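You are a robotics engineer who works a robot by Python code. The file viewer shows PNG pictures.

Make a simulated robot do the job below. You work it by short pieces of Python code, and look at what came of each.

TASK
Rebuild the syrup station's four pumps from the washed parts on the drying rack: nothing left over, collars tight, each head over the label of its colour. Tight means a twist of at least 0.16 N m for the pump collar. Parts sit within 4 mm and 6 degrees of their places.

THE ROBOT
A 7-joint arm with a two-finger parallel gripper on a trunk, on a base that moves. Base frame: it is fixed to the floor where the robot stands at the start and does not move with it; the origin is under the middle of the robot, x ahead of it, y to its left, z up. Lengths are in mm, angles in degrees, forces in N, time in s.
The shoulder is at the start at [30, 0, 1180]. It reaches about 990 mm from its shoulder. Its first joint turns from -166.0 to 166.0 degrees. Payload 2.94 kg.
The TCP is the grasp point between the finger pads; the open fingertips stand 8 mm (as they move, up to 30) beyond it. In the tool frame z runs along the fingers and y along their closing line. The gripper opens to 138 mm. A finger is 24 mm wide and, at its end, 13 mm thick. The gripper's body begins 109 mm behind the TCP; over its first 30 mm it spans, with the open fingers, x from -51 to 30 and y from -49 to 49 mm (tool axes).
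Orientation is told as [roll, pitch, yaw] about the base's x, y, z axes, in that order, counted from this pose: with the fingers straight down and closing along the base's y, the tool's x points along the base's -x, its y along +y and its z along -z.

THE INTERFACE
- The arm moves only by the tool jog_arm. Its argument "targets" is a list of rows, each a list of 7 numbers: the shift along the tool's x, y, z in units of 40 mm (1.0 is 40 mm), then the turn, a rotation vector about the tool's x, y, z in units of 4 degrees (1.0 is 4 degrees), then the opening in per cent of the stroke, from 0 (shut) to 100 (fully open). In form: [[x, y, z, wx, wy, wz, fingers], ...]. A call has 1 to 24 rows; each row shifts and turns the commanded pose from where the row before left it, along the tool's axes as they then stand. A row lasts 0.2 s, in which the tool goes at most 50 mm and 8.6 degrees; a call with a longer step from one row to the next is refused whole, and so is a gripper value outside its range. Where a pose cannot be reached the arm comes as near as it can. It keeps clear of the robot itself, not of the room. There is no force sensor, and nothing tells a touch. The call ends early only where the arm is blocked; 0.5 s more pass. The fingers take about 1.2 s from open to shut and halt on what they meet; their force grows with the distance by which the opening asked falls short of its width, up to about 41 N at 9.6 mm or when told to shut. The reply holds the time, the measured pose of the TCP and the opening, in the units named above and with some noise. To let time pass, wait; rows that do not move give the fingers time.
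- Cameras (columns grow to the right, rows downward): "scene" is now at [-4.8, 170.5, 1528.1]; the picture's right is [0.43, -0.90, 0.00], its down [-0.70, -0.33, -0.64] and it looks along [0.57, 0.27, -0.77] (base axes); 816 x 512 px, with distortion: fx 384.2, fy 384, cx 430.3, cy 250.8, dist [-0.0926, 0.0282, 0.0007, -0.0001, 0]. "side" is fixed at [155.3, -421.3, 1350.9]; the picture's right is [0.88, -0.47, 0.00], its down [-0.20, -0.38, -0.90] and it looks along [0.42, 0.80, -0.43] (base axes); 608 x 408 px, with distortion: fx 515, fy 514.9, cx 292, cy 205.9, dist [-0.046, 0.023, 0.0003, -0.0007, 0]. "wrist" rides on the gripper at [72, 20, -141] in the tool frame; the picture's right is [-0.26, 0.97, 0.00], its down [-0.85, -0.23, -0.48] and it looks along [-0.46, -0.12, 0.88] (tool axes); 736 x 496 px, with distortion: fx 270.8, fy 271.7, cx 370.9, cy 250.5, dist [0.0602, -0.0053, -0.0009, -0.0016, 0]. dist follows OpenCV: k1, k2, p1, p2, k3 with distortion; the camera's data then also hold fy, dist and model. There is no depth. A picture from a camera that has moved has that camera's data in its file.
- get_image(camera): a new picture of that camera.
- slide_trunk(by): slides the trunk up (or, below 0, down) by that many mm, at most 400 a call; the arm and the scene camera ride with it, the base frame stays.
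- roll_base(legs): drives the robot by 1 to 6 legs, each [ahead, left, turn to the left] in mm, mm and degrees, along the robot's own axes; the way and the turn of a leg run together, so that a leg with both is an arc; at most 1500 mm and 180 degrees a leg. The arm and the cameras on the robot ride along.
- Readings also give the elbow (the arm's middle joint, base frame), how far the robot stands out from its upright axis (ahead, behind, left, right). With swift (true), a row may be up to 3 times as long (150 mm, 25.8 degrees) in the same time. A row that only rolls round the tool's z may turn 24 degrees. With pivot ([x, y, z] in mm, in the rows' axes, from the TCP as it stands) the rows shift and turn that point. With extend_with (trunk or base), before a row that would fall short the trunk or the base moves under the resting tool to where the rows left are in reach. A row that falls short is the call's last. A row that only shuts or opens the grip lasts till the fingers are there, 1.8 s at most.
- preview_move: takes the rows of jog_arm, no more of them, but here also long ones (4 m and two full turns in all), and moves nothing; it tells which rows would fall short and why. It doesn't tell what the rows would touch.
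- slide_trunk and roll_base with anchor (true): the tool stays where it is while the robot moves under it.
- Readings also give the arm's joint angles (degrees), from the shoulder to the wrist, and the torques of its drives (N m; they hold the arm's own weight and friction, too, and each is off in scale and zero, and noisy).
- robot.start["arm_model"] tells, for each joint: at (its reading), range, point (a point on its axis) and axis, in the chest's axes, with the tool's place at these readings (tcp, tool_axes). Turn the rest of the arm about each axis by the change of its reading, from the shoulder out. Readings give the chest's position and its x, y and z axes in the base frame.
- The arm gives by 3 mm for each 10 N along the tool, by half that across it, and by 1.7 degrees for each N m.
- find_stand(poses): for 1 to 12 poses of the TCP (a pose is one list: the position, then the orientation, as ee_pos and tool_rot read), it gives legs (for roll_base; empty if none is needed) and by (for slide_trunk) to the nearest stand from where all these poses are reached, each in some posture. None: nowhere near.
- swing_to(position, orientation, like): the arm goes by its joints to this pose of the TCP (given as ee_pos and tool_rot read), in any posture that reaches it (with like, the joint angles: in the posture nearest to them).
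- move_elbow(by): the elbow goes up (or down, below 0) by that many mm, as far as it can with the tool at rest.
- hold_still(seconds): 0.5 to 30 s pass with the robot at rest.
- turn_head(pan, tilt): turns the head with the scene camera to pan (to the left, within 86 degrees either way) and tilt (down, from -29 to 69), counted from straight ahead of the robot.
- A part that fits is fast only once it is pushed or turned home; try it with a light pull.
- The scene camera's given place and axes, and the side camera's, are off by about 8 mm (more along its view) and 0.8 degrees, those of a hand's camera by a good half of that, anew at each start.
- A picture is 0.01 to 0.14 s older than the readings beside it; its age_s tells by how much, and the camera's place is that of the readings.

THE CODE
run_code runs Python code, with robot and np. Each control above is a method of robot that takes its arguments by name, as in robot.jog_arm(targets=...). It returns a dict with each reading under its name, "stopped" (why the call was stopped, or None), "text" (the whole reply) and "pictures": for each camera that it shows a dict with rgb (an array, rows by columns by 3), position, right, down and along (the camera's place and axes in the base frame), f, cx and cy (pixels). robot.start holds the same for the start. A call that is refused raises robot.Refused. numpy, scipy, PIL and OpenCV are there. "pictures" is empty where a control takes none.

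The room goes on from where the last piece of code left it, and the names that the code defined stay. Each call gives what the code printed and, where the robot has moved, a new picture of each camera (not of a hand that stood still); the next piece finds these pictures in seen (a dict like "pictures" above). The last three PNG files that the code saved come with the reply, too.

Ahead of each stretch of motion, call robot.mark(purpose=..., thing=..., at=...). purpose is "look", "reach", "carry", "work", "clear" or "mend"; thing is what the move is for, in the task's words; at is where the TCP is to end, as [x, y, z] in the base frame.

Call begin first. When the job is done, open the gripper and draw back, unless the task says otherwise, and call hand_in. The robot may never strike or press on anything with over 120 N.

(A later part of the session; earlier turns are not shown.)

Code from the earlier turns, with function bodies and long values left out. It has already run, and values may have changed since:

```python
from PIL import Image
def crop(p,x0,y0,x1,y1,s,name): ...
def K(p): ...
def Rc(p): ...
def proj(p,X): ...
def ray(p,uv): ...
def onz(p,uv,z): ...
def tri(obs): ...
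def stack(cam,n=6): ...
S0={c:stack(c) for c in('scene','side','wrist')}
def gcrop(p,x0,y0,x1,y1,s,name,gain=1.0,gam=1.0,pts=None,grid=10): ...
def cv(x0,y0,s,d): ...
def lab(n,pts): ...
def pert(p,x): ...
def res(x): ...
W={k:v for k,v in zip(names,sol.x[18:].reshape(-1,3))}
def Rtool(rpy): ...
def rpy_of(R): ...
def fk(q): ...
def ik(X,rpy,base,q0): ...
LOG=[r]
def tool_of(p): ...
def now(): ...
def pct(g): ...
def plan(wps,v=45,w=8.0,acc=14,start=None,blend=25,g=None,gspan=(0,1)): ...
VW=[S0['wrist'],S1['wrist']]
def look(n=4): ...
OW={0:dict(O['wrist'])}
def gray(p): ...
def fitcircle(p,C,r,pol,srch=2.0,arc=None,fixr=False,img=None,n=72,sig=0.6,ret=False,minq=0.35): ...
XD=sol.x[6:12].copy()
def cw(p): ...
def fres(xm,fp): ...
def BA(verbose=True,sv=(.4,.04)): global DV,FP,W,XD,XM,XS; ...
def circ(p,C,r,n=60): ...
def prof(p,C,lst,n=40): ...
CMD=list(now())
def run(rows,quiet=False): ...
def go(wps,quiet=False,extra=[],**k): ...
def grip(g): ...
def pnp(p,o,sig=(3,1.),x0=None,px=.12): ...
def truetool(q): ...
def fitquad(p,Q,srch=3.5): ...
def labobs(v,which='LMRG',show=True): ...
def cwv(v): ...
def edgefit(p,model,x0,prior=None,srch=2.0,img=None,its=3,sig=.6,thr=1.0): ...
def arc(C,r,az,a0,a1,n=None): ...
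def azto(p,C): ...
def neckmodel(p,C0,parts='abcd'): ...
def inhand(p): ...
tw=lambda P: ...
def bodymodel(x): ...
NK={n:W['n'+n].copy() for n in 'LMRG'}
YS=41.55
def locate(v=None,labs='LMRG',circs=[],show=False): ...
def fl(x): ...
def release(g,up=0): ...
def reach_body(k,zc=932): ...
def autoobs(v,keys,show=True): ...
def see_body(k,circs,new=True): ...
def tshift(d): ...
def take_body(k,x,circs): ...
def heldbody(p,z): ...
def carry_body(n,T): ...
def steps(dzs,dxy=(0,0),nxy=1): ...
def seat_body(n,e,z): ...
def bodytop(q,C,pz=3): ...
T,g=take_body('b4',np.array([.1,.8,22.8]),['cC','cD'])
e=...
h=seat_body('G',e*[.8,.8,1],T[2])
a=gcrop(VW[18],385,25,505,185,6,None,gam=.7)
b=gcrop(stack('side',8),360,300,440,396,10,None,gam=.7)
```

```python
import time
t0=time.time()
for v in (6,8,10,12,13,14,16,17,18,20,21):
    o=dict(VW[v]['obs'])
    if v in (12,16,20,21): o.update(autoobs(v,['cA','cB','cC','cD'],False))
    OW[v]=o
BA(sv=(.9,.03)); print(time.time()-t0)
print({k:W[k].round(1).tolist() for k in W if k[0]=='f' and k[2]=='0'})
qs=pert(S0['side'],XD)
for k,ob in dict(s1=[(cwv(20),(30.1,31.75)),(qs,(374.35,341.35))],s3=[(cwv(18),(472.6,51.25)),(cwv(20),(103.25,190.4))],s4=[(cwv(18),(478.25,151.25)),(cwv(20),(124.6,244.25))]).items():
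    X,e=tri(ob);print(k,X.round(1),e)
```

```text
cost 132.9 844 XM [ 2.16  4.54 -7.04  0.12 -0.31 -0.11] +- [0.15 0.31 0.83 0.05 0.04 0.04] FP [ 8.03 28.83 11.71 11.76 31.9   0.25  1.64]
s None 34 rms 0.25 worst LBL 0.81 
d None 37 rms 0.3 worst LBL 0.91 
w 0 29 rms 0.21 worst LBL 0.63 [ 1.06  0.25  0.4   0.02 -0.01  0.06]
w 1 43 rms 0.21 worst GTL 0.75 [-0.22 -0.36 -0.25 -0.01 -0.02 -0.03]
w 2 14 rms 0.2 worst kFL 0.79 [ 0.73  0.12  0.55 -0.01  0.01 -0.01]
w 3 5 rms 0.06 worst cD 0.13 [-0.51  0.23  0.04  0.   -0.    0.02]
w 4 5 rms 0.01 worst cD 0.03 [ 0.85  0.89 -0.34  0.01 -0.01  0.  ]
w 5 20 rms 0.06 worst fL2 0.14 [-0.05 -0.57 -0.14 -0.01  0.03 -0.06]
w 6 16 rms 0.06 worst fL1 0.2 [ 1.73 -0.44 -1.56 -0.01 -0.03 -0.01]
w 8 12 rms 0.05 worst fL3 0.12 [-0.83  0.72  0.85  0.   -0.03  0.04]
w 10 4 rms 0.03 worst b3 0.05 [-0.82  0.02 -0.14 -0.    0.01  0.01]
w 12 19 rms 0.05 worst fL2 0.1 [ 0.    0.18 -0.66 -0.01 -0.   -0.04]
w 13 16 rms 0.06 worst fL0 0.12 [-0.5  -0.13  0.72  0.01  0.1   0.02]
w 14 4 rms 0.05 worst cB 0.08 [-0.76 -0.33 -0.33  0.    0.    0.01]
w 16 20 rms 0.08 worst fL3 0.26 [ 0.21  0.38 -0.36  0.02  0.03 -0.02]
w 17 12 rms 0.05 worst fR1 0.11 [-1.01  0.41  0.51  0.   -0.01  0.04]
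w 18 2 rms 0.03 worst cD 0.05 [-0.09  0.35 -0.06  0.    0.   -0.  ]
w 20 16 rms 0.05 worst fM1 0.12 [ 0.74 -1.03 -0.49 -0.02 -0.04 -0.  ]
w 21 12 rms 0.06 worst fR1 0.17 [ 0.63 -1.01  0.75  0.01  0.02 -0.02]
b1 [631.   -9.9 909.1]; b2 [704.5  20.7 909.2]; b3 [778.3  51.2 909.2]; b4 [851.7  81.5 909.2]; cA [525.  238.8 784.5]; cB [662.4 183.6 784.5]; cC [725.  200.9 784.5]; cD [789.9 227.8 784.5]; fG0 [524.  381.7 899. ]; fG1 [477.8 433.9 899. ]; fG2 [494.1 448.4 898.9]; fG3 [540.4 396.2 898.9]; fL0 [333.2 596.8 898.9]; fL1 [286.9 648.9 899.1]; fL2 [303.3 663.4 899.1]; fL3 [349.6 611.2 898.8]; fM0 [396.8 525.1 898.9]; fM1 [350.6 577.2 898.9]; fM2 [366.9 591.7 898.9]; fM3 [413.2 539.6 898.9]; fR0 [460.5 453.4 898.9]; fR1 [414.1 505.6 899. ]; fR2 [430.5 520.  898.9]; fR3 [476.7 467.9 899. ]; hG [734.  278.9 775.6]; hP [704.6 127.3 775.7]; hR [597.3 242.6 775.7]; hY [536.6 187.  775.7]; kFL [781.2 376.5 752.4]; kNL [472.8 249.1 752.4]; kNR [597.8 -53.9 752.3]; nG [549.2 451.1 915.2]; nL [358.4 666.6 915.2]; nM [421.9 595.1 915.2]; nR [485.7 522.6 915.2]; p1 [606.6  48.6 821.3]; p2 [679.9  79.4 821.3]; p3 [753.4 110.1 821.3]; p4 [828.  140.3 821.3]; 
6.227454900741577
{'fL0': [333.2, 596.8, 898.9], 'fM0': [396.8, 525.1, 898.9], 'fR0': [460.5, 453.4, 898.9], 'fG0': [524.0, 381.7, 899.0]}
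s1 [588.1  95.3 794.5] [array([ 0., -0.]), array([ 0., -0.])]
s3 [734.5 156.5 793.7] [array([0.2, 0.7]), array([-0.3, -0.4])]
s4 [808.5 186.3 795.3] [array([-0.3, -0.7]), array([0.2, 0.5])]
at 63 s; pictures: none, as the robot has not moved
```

```python
for n in 'LMRG': W['n'+n]=NK[n].copy()
ZT=898.93
SP={i+1:np.array([588.1,95.3,794.5])+i*np.array([73.5,30.45,0]) for i in range(4)}
YP=-30.
def reach_part(P,zc,yaw,thing,g=None,zmid=None,y0=YS):
    robot.mark(purpose='reach',thing=thing,at=[P[0],P[1],zc])
    c=CMD[0]
    return go([([c[0],c[1],max(c[2]+35,1000) if zmid is None else zmid],y0),([P[0],P[1],zc+95],yaw),([P[0],P[1],zc],yaw)],v=46,acc=8,blend=35,g=None if g is None else pct(g),gspan=(0.15,.7))
robot.mark(purpose='clear',thing='pump body',at=[550,451,950])
release(36,1.5)
reach_part(SP[1],815.5,YP,'spring')
p=look(); X,R,q=locate(labs='',circs=['cA','cB','cC','cD'],show=True)
T=R.T@(SP[1]-X);print(T.round(2))
gcrop(p,310,170,430,270,8,'a.png',gam=.7,pts=np.vstack([circ(q,SP[1],9,30),circ(q,SP[1]-[0,0,42],9,30)]))
```

```text
t 67.6 tcp [590.16  96.1  815.84] [  0.26  -0.02 -29.85] -cmd [2.06 0.8  0.34] [ 0.21 -0.15  0.15] gap 36.1 
   q [13.2, 43.1, -2.2, 122.5, 7.0, 14.4, 30.2] tau [-0.73, -14.54, 0.18, -1.64, 0.01, 0.13, -0.11]
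view 22
22 cB [0.55 0.09 0.  ] 5.68 0.05
22 cC [0.46 0.14 0.  ] 5.69 0.08
22 cD [0.35 0.34 0.  ] 5.66 0.07
located [589.64  96.01 815.82] [  0.26  -0.02 -29.89] n 3 rms 0.1 dv [-0.38 -0.28 -0.13  0.    0.02 -0.03] true-cmd [1.54 0.71 0.32]
[ 0.99 -1.48 21.31]
at 68 s; pictures: scene, wrist, side, a.png
```

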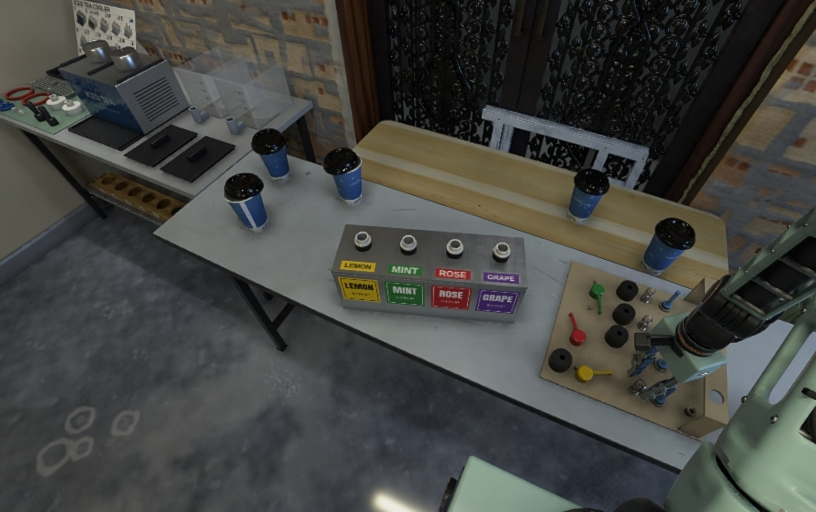

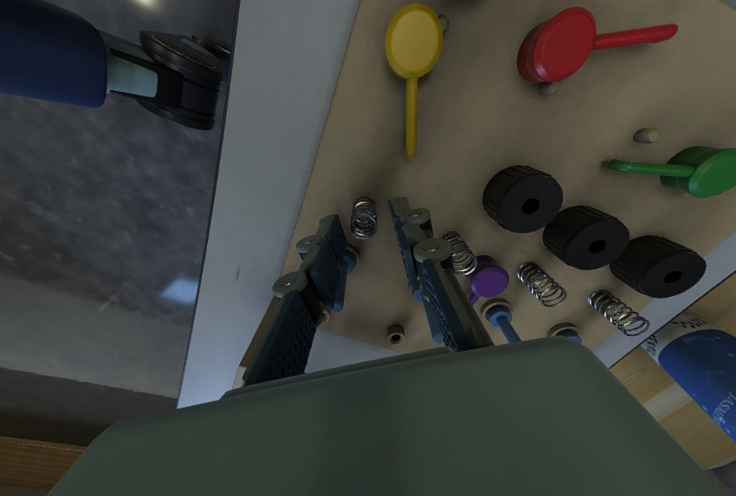

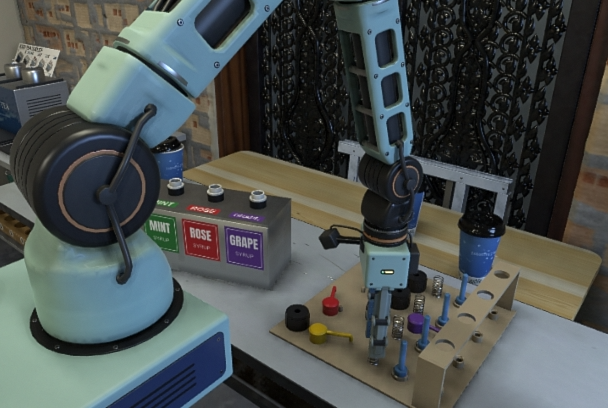

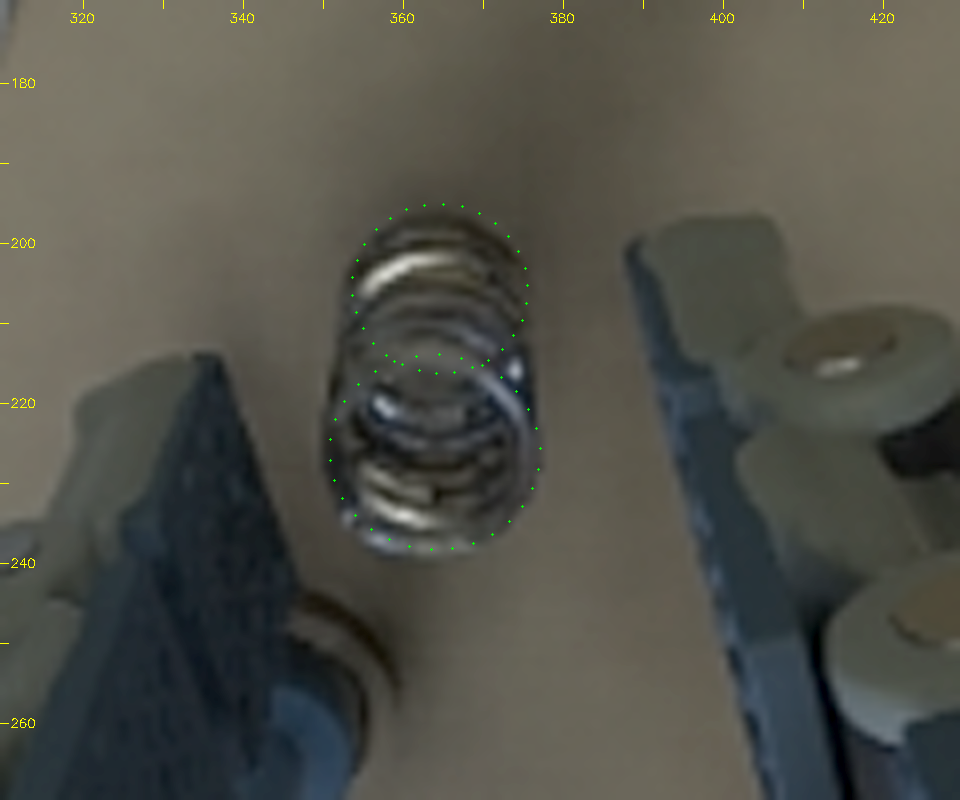

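```python
r=go([(tshift([.4,-1.6,.6]),YP)],g=pct(26),extra=grip(pct(11)))
p=look(); X,R,q=locate(labs='',circs=['cB','cC','cD'])
T=R.T@(SP[1]-X);print(T.round(2))
q=inhand(p)
gcrop(p,325,175,405,255,10,'a.png',gam=.7,pts=np.vstack([circ(q,[0,0,T[2]],9,30),circ(q,[0,0,T[2]+42],9,30)]))
```

```text
t 68.2 tcp [588.12  93.99 815.  ] [  0.25  -0.07 -29.89] -cmd [ 1.17 -0.13  0.1 ] [ 0.18 -0.19  0.11] gap 19.7 
   q [13.5, 43.1, -2.1, 122.7, 7.0, 14.1, 30.1] tau [-0.74, -13.94, 0.04, -1.66, 0.0, 0.29, -0.1]
view 23
located [588.24  94.62 815.29] [  0.26  -0.07 -29.92] n 3 rms 0.08 dv [ 0.55 -0.19 -0.42  0.    0.01 -0.03] true-cmd [1.28 0.51 0.39]
[ 0.48  0.43 20.79]
at 68 s; pictures: scene, wrist, side, a.png
```

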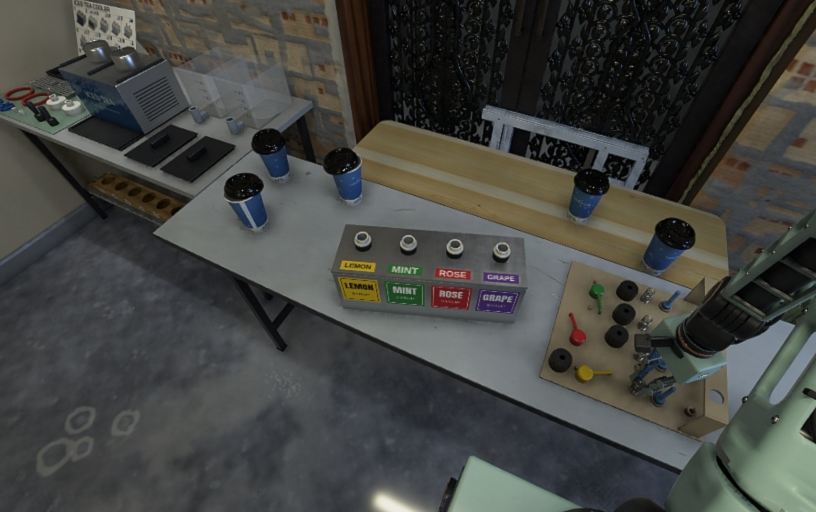

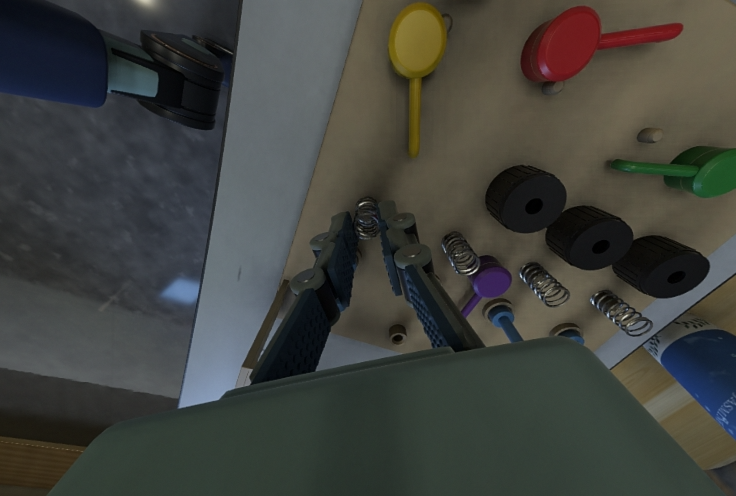

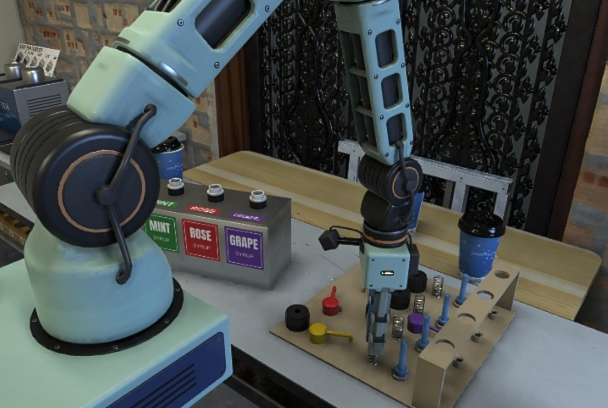

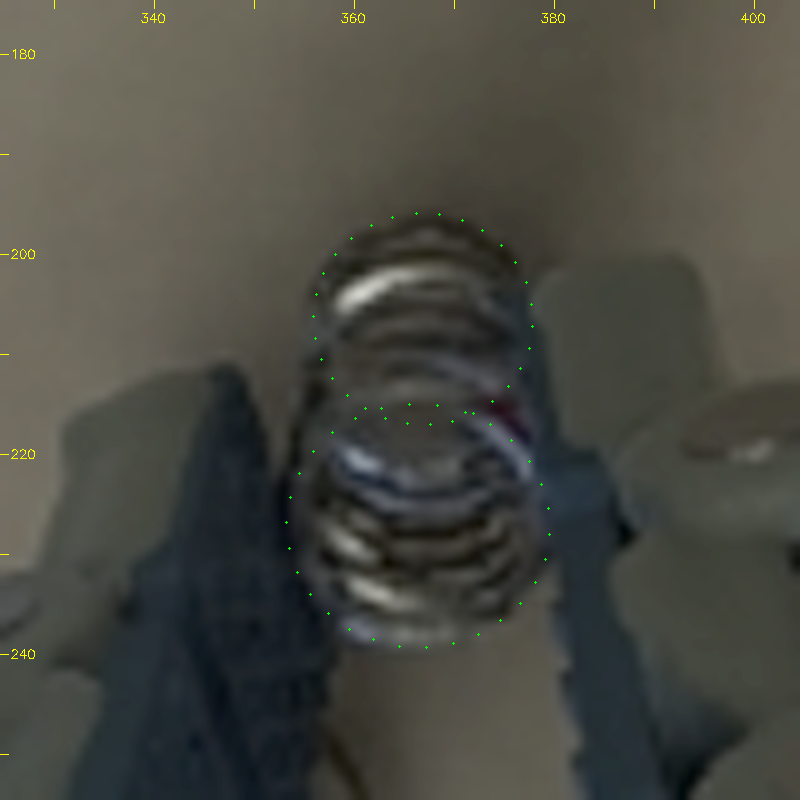

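```python
BT=12.6  # body top above neck
def carry_part(n,zc,thing,y0,zlift=55,zhigh=1020,off=(0,0),y1=YS,zend=None):
    N=NK[n]; robot.mark(purpose='carry',thing=thing,at=[N[0],N[1],zc if zend is None else zend])
    c=CMD[0]; t=N[:2]-(Rtool([0,0,y1])@[off[0],off[1],0])[:2]+[.3,.6]; d=t-c[:2]; L=np.linalg.norm(d); m=c[:2]+d/L*min(110,L*.35)
    return go([([c[0],c[1],c[2]+zlift],y0),([m[0],m[1],zhigh],y0+(y1-y0)*.3),([t[0],t[1],zhigh],y1),([t[0],t[1],zc],y1)],v=46,acc=8,blend=22)
def see_spring(n,zt):
    p=look(); X,R,q=locate(); B=np.array([0,0,zt+42]); top=NK[n]+[0,0,BT]
    e=X+R@B-top; print('spring bottom - body top',e.round(2)); qh=inhand(p)
    a=gcrop(p,325,165,405,255,9,None,gam=.7,pts=np.vstack([circ(qh,[0,0,zt],9,30),circ(qh,B,9,30),circ(q,top,13,40)]))
    b=gcrop(p,325,165,405,255,9,None,gam=.7);Image.fromarray(np.hstack([a,b])).save('a.png'); return e
r=carry_part('L',993,'spring into the lemon pump',YP)
e=see_spring('L',20.8)
```

```text
t 73.0 tcp [359.42 664.18 996.69] [ 0.02 -0.47 41.69] -cmd [-0.23 -2.87  3.69] [ 0.32 -0.34  0.14] gap 19.7 
   q [-44.3, 52.2, 18.5, 63.0, -16.0, 66.8, 42.5] tau [-0.67, -20.89, 2.23, -6.18, 0.0, 0.13, -0.1]
view 24
located [358.48 665.78 996.33] [ 0.05 -0.47 41.63] n 12 rms 0.06 dv [ 1.84 -0.27  0.26 -0.01 -0.   -0.07] true-cmd [-1.17 -1.27  3.33]
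spring bottom - body top [-0.52 -0.29  6.23]
at 73 s; pictures: scene, wrist, side, a.png
```

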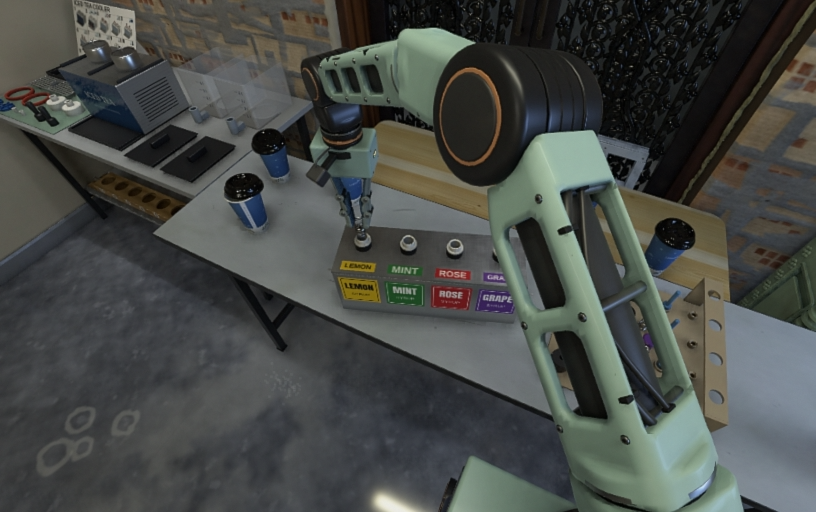

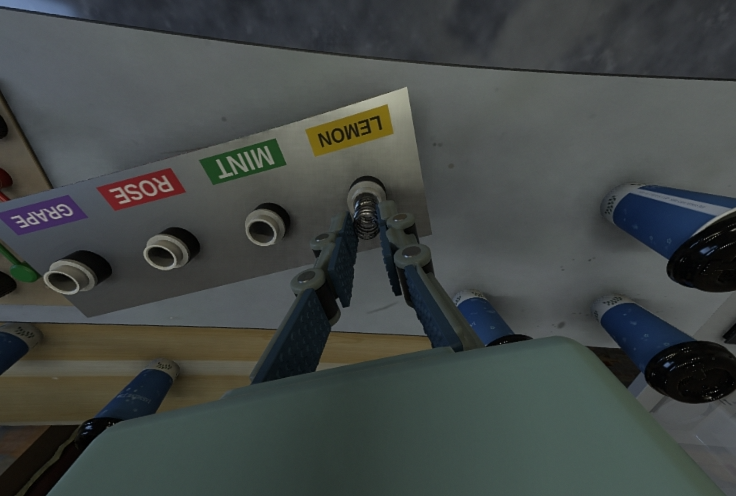

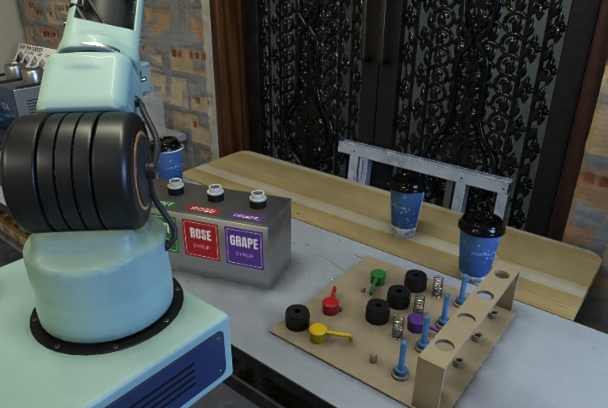

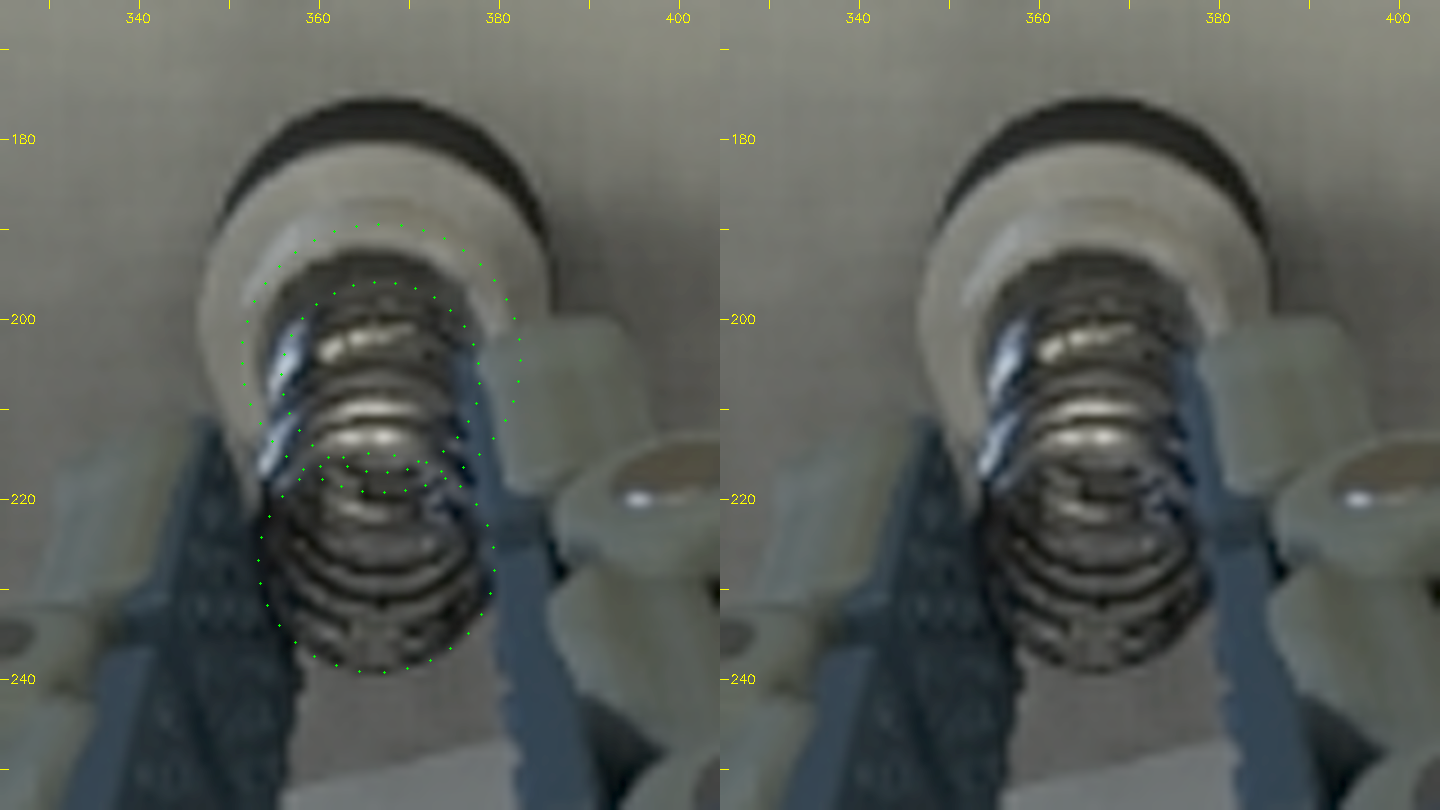

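```python
def drop_spring(n,e,zt):
    tot=e[2]+(zt+42-30)-2.0
    r=run(steps([1.5,3,4,6,9]+[(tot-23.5)*.65,(tot-23.5)*.35],-e[:2]*.9))
    p=look(); X,R,q=locate(); qh=inhand(p); print('tips - body top',(X+R@[0,0,30]-NK[n]-[0,0,BT]).round(2))
    return gcrop(p,325,175,405,255,9,None,gam=.7,pts=circ(qh,[0,0,zt],9,30)),(X+R@[0,0,30]-NK[n]-[0,0,BT])
a,h=drop_spring('L',e,20.8)
Image.fromarray(a).save('a.png')
```

```text
t 74.8 tcp [359.01 665.56 958.68] [ 0.05 -0.47 41.62] -cmd [-1.11 -1.75  2.71] [ 0.35 -0.32  0.07] gap 19.7 
   q [-44.5, 54.6, 17.7, 64.7, -16.4, 62.6, 42.9] tau [-0.9, -20.08, 2.06, -6.61, -0.03, 0.24, -0.17]
view 25
located [359.03 665.08 958.66] [ 0.07 -0.47 41.59] n 12 rms 0.05 dv [-0.45 -0.16 -0.08 -0.01 -0.   -0.04] true-cmd [-1.09 -2.23  2.69]
tips - body top [-0.16 -1.18  1.36]
at 75 s; pictures: scene, wrist, side, a.png
```

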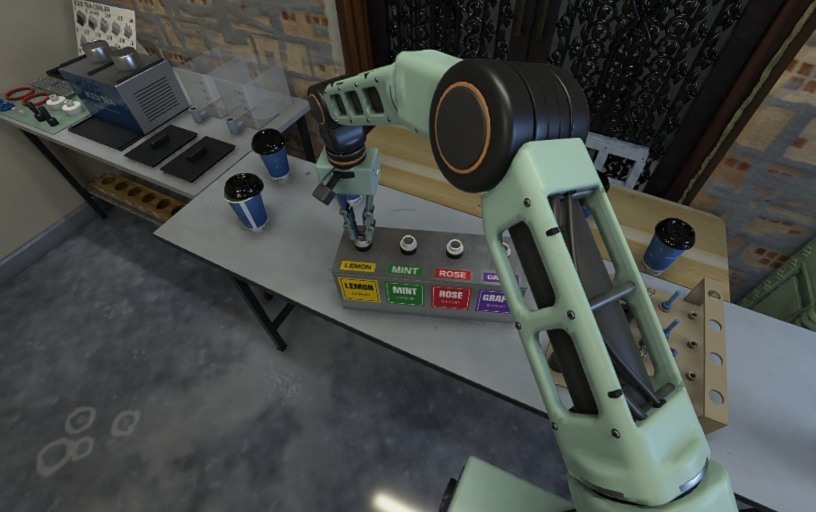

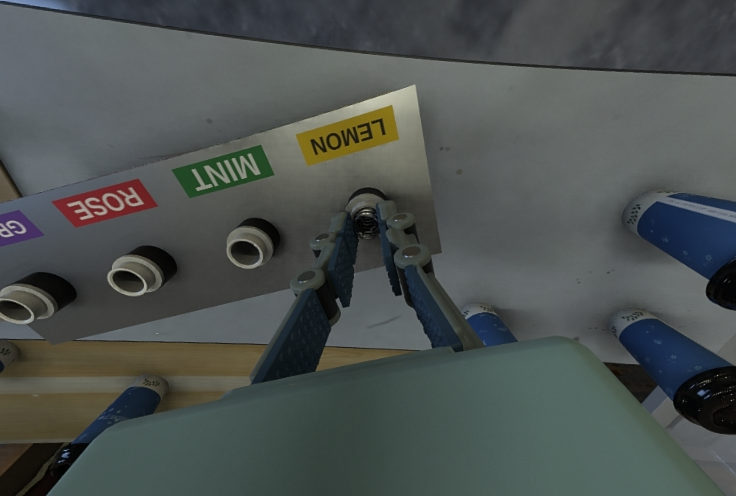

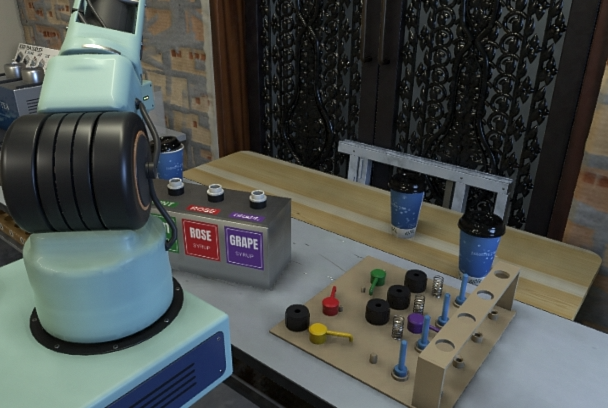

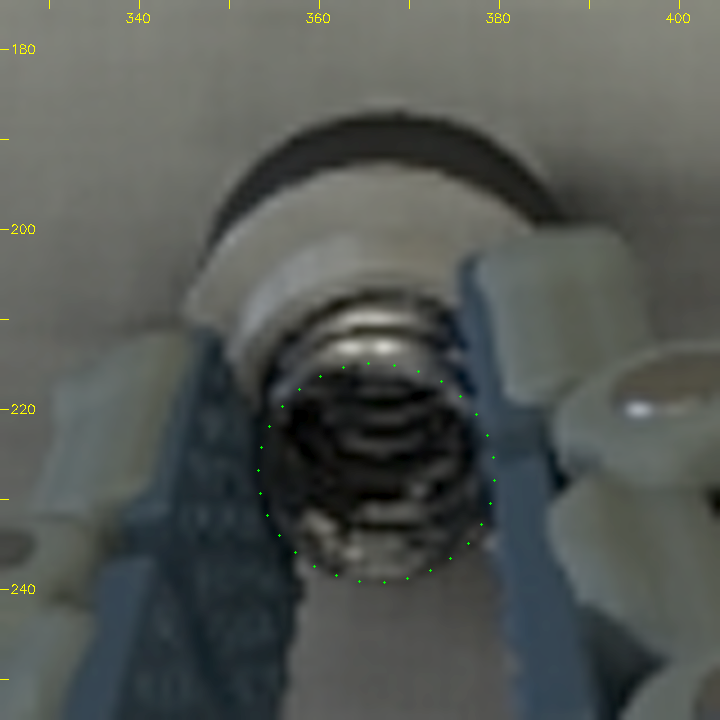

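```python
robot.mark(purpose='clear',thing='spring',at=[359,666,959])
r=run(grip(pct(34)))
p=look()
a=gcrop(p,325,175,405,255,9,None,gam=.6);b=gcrop(stack('scene'),340,215,390,260,16,None,gam=.7);Image.fromarray(np.hstack([a,b])).save('a.png')
```

```text
t 75.4 tcp [359.11 665.57 958.58] [ 0.05 -0.47 41.63] -cmd [-1.01 -1.74  2.61] [ 0.35 -0.32  0.08] gap 33.3 
   q [-44.5, 54.6, 17.7, 64.7, -16.4, 62.6, 42.9] tau [-0.6, -20.72, 2.2, -6.1, 0.0, 0.26, -0.13]
view 26
at 75 s; pictures: scene, wrist, side, a.png
```

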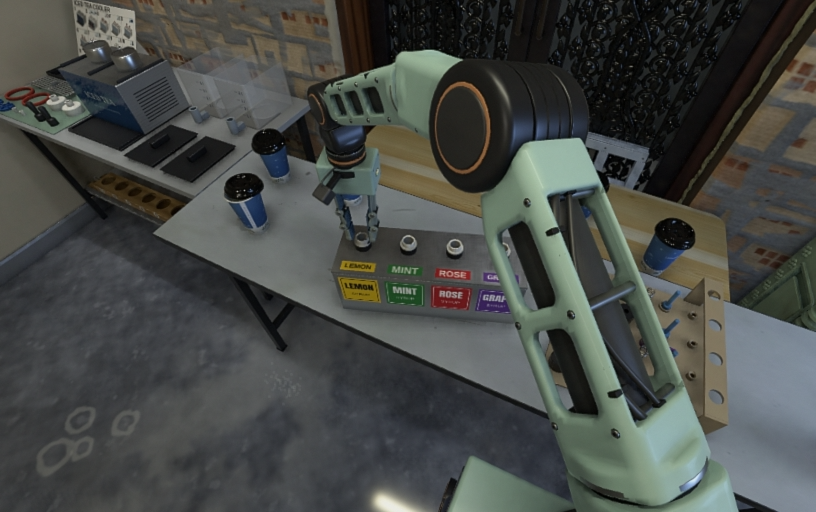

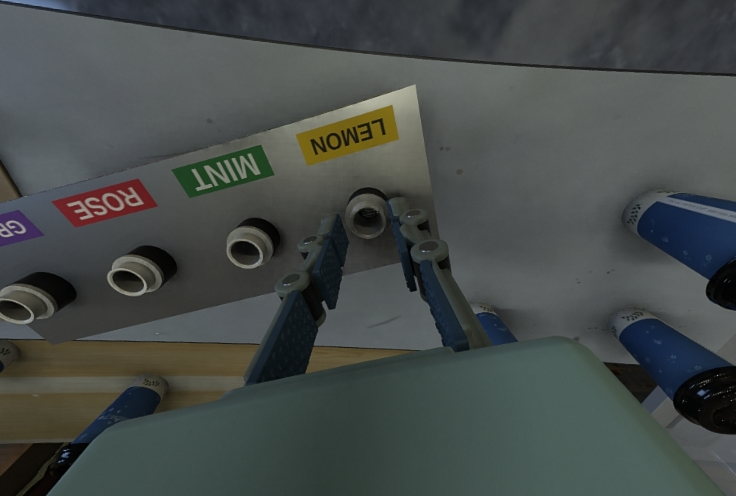

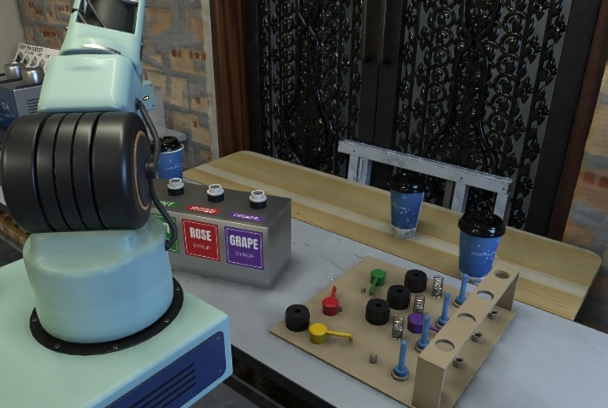

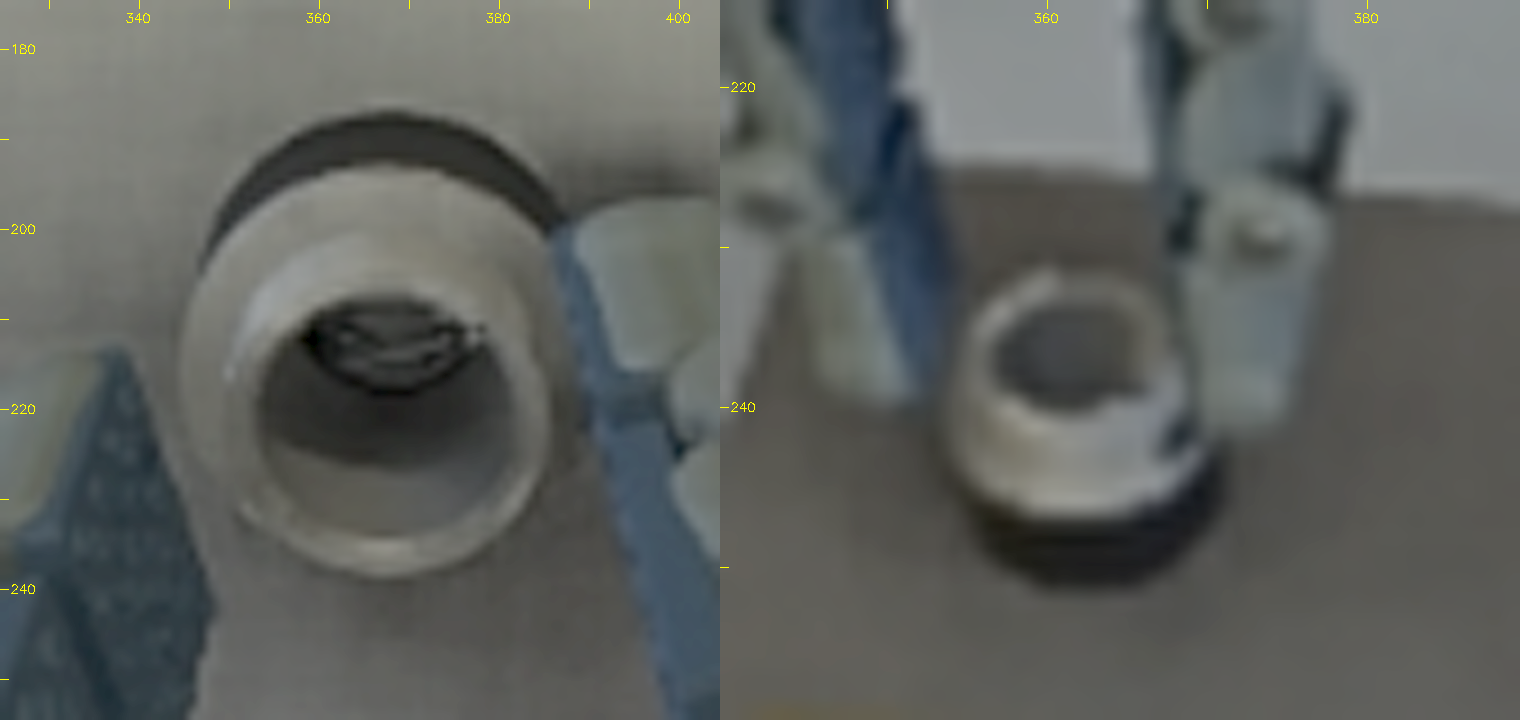

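```python
def spring_depth(v,n,uv):
    q=cwv(v); d=ray(q,uv); C=NK[n]; u=(C-q['position'])[:2]; L=np.linalg.norm(u)+9; return (q['position']+d*L/np.linalg.norm(d[:2]))[2]-C[2]-BT
locate(26); print('spring top below body top',spring_depth(26,'L',(368,218.3)))
def reach_part(P,zc,yaw,thing,g=None,zmid=1000,y0=YS,zab=80):
    robot.mark(purpose='reach',thing=thing,at=[P[0],P[1],zc])
    c=CMD[0]; d=np.array(P[:2])-c[:2]; f=np.clip((c[1]-380)/(c[1]-P[1]),.15,.7); m=c[:2]+d*f
    return go([([c[0],c[1],zmid],y0),([m[0],m[1],zmid],y0+(yaw-y0)*f),([P[0],P[1],zc+zab],yaw),([P[0],P[1],zc],yaw)],v=46,acc=8,blend=30,g=None if g is None else pct(g),gspan=(0.15,.7))
def see_sp(i,circs):
    p=look(); X,R,q=locate(labs='',circs=circs); T=R.T@(SP[i]-X);print('spring in tool',T.round(2))
    gcrop(p,320,180,410,260,8,'a.png',gam=.7,pts=np.vstack([circ(q,SP[i],9,30),circ(q,SP[i]-[0,0,42],9,30)])); return T
reach_part(SP[2]+[-1,-.5,0],815,YP,'spring',g=36)
T=see_sp(2,['cA','cB','cC','cD'])
```

```text
located [359.11 665.08 958.59] [ 0.07 -0.47 41.6 ] n 12 rms 0.07 dv [-0.46 -0.16 -0.11 -0.01 -0.01 -0.04] true-cmd [-1.01 -2.24  2.62]
spring top below body top -29.434709304257105
t 80.3 tcp [661.73 124.32 816.19] [  0.22  -0.2  -29.72] -cmd [ 1.13 -0.93  1.19] [ 0.09 -0.29  0.28] gap 35.4 
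   q [12.3, 48.2, -0.3, 107.4, 0.7, 24.2, 38.4] tau [-0.8, -16.78, 0.51, -2.69, 0.03, 0.13, -0.12]
view 27
located [661.94 125.33 816.02] [  0.22  -0.2  -29.73] n 3 rms 0.06 dv [ 0.87 -0.57 -0.11 -0.    0.   -0.01] true-cmd [1.34 0.08 1.02]
spring in tool [ 0.58  0.12 21.51]
at 80 s; pictures: scene, wrist, side, a.png
```

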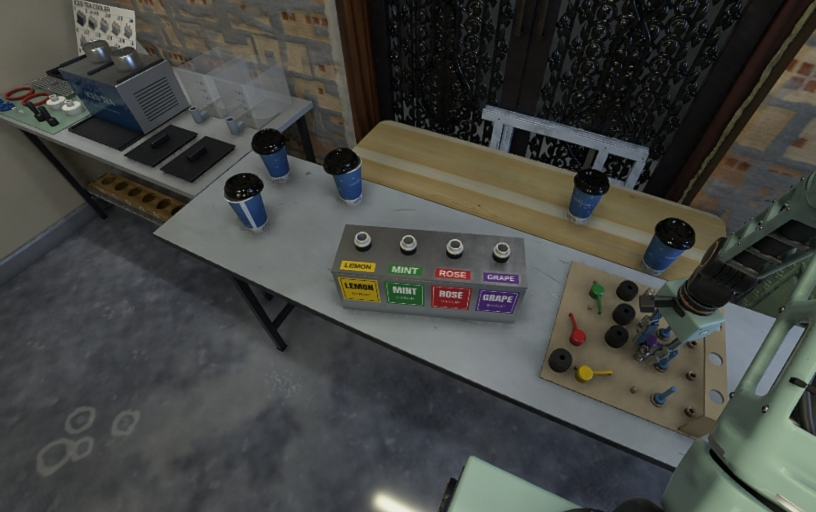

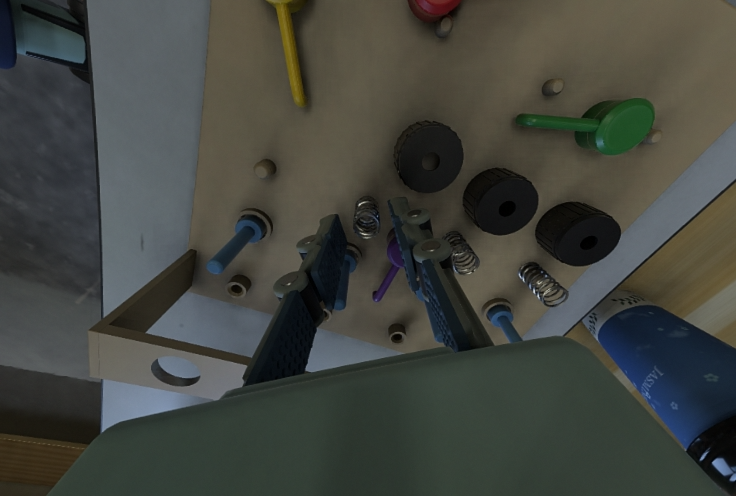

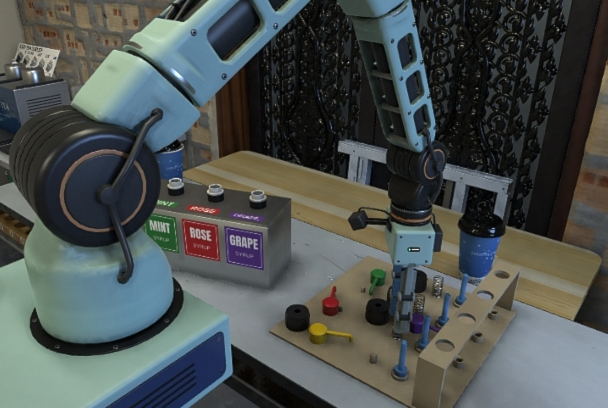

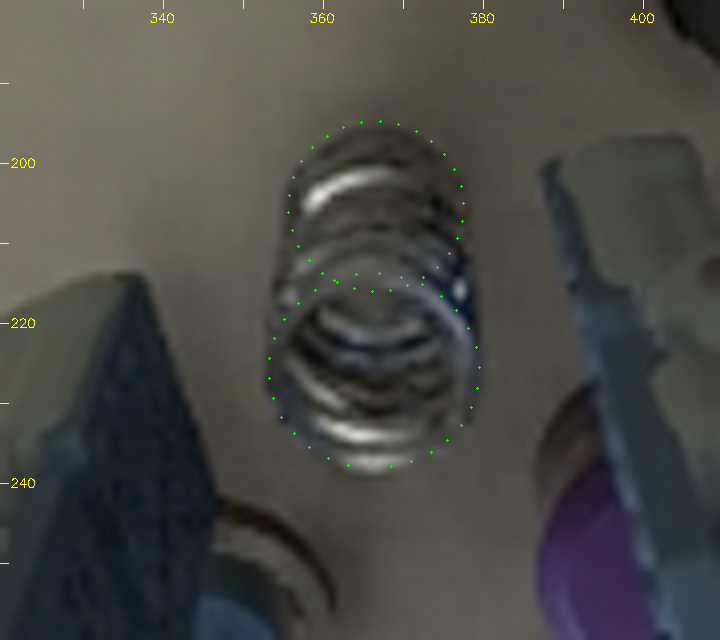

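```python
def take_spring(T):
    d=np.array([T[0]-.5,T[1]-.2,T[2]-21.2])
    if np.abs(d).max()>.8: r=go([(tshift(d),YP)],g=pct(26),extra=grip(pct(11))); return 21.2,r['finger_gap']
    r=run(grip(pct(11))); return T[2],r['finger_gap']
zt,g=take_spring(T)
if 17<g<21:
    r=carry_part('M',993.5,'spring into the mint pump',YP)
    e=see_spring('M',zt)
```

```text
t 81.0 tcp [661.74 124.42 816.19] [  0.23  -0.21 -29.72] -cmd [ 1.14 -0.83  1.19] [ 0.09 -0.29  0.28] gap 19.5 
   q [12.3, 48.2, -0.3, 107.4, 0.7, 24.2, 38.4] tau [-0.89, -16.46, 0.24, -3.2, -0.01, 0.27, -0.11]
t 85.4 tcp [422.41 594.71 996.01] [-0.06 -0.15 41.61] -cmd [-0.79 -0.69  2.51] [ 0.05 -0.15  0.06] gap 15.5 
   q [-33.2, 44.7, 20.7, 78.0, -16.7, 60.3, 37.0] tau [-0.81, -17.8, 2.15, -6.28, -0.07, 0.17, -0.09]
view 28
located [421.62 593.94 995.46] [-0.04 -0.14 41.61] n 16 rms 0.05 dv [-0.41 -1.14 -0.02 -0.02 -0.02 -0.01] true-cmd [-1.58 -1.46  1.96]
spring bottom - body top [-1.14 -0.79  4.65]
at 85 s; pictures: scene, wrist, side, a.png
```

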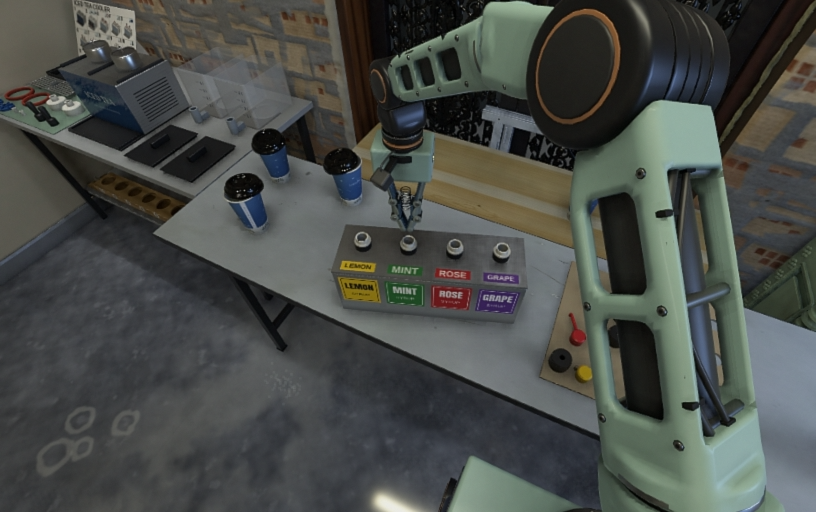

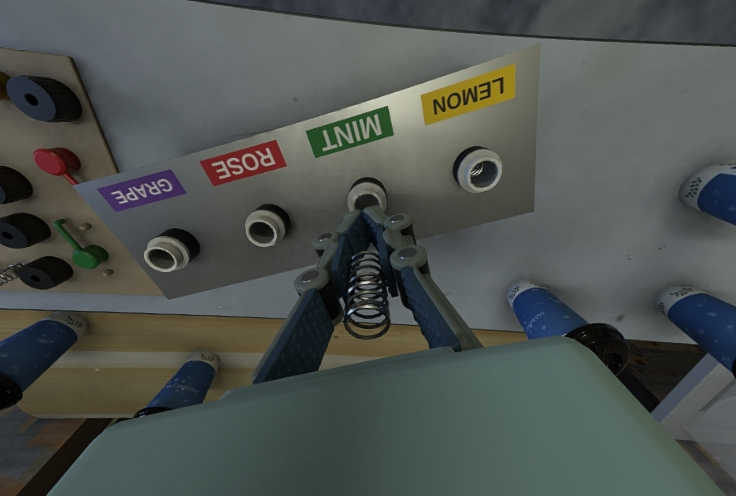

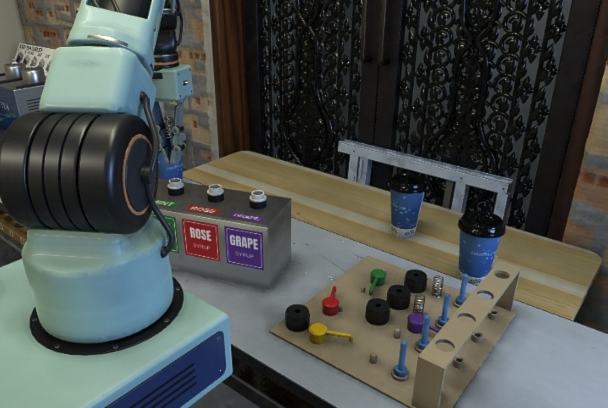

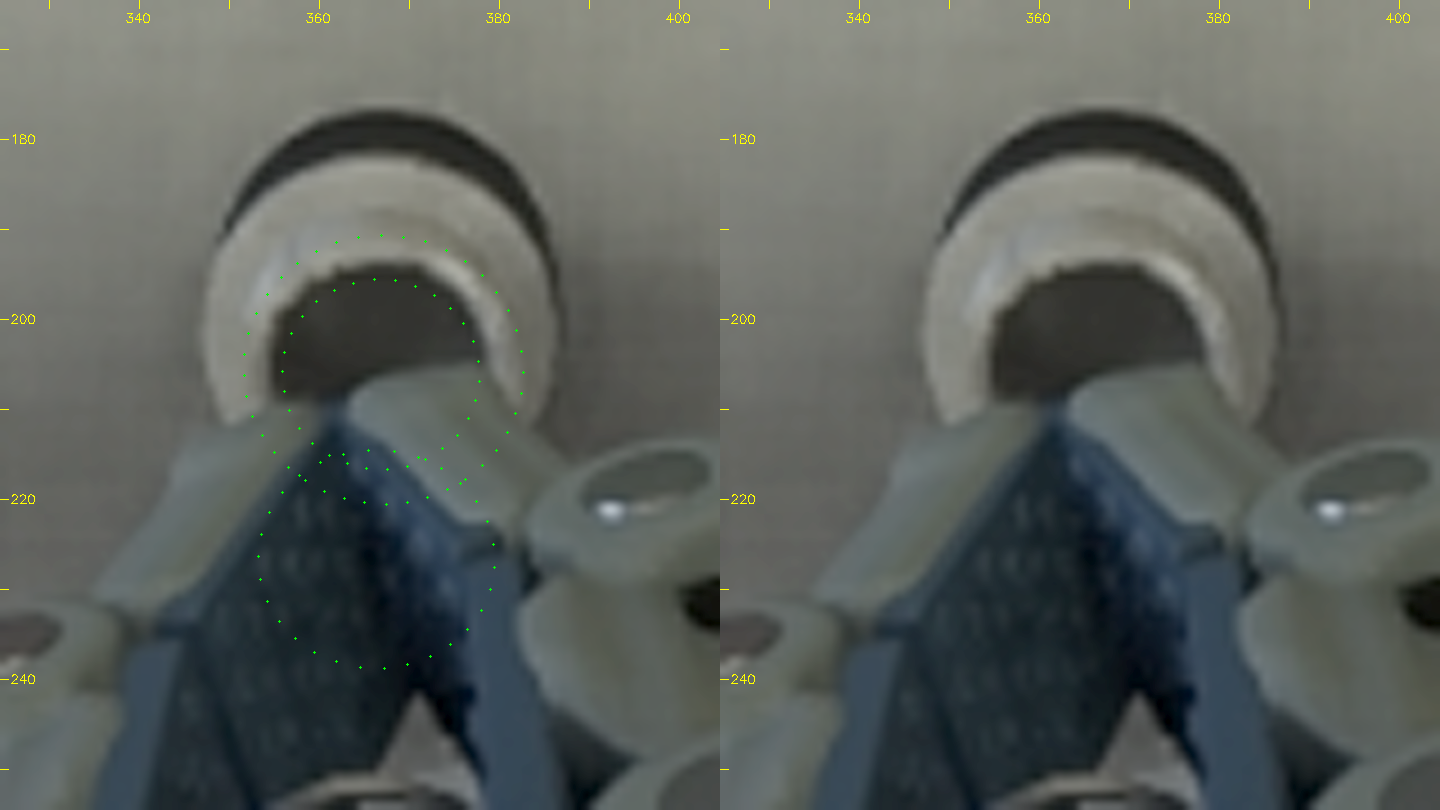

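```python
p=VW[-1]
gcrop(p,290,190,440,360,6,'a.png',gam=.55)
sc=stack('scene',8);gcrop(sc,375,160,440,260,10,'b.png',gam=.6)
sd=stack('side',8);gcrop(sd,145,90,205,200,9,'c.png',gam=.7)
print(LOG[-3]['finger_gap'],LOG[-2]['finger_gap'],LOG[-1]['finger_gap'],[ (l['t'],l['finger_gap']) for l in LOG[-6:]])
```

```text
35.4 19.5 15.5 [(73.0, 19.7), (74.8, 19.7), (75.4, 33.3), (80.3, 35.4), (81.0, 19.5), (85.4, 15.5)]
at 85 s; pictures: a.png, b.png, c.png
```

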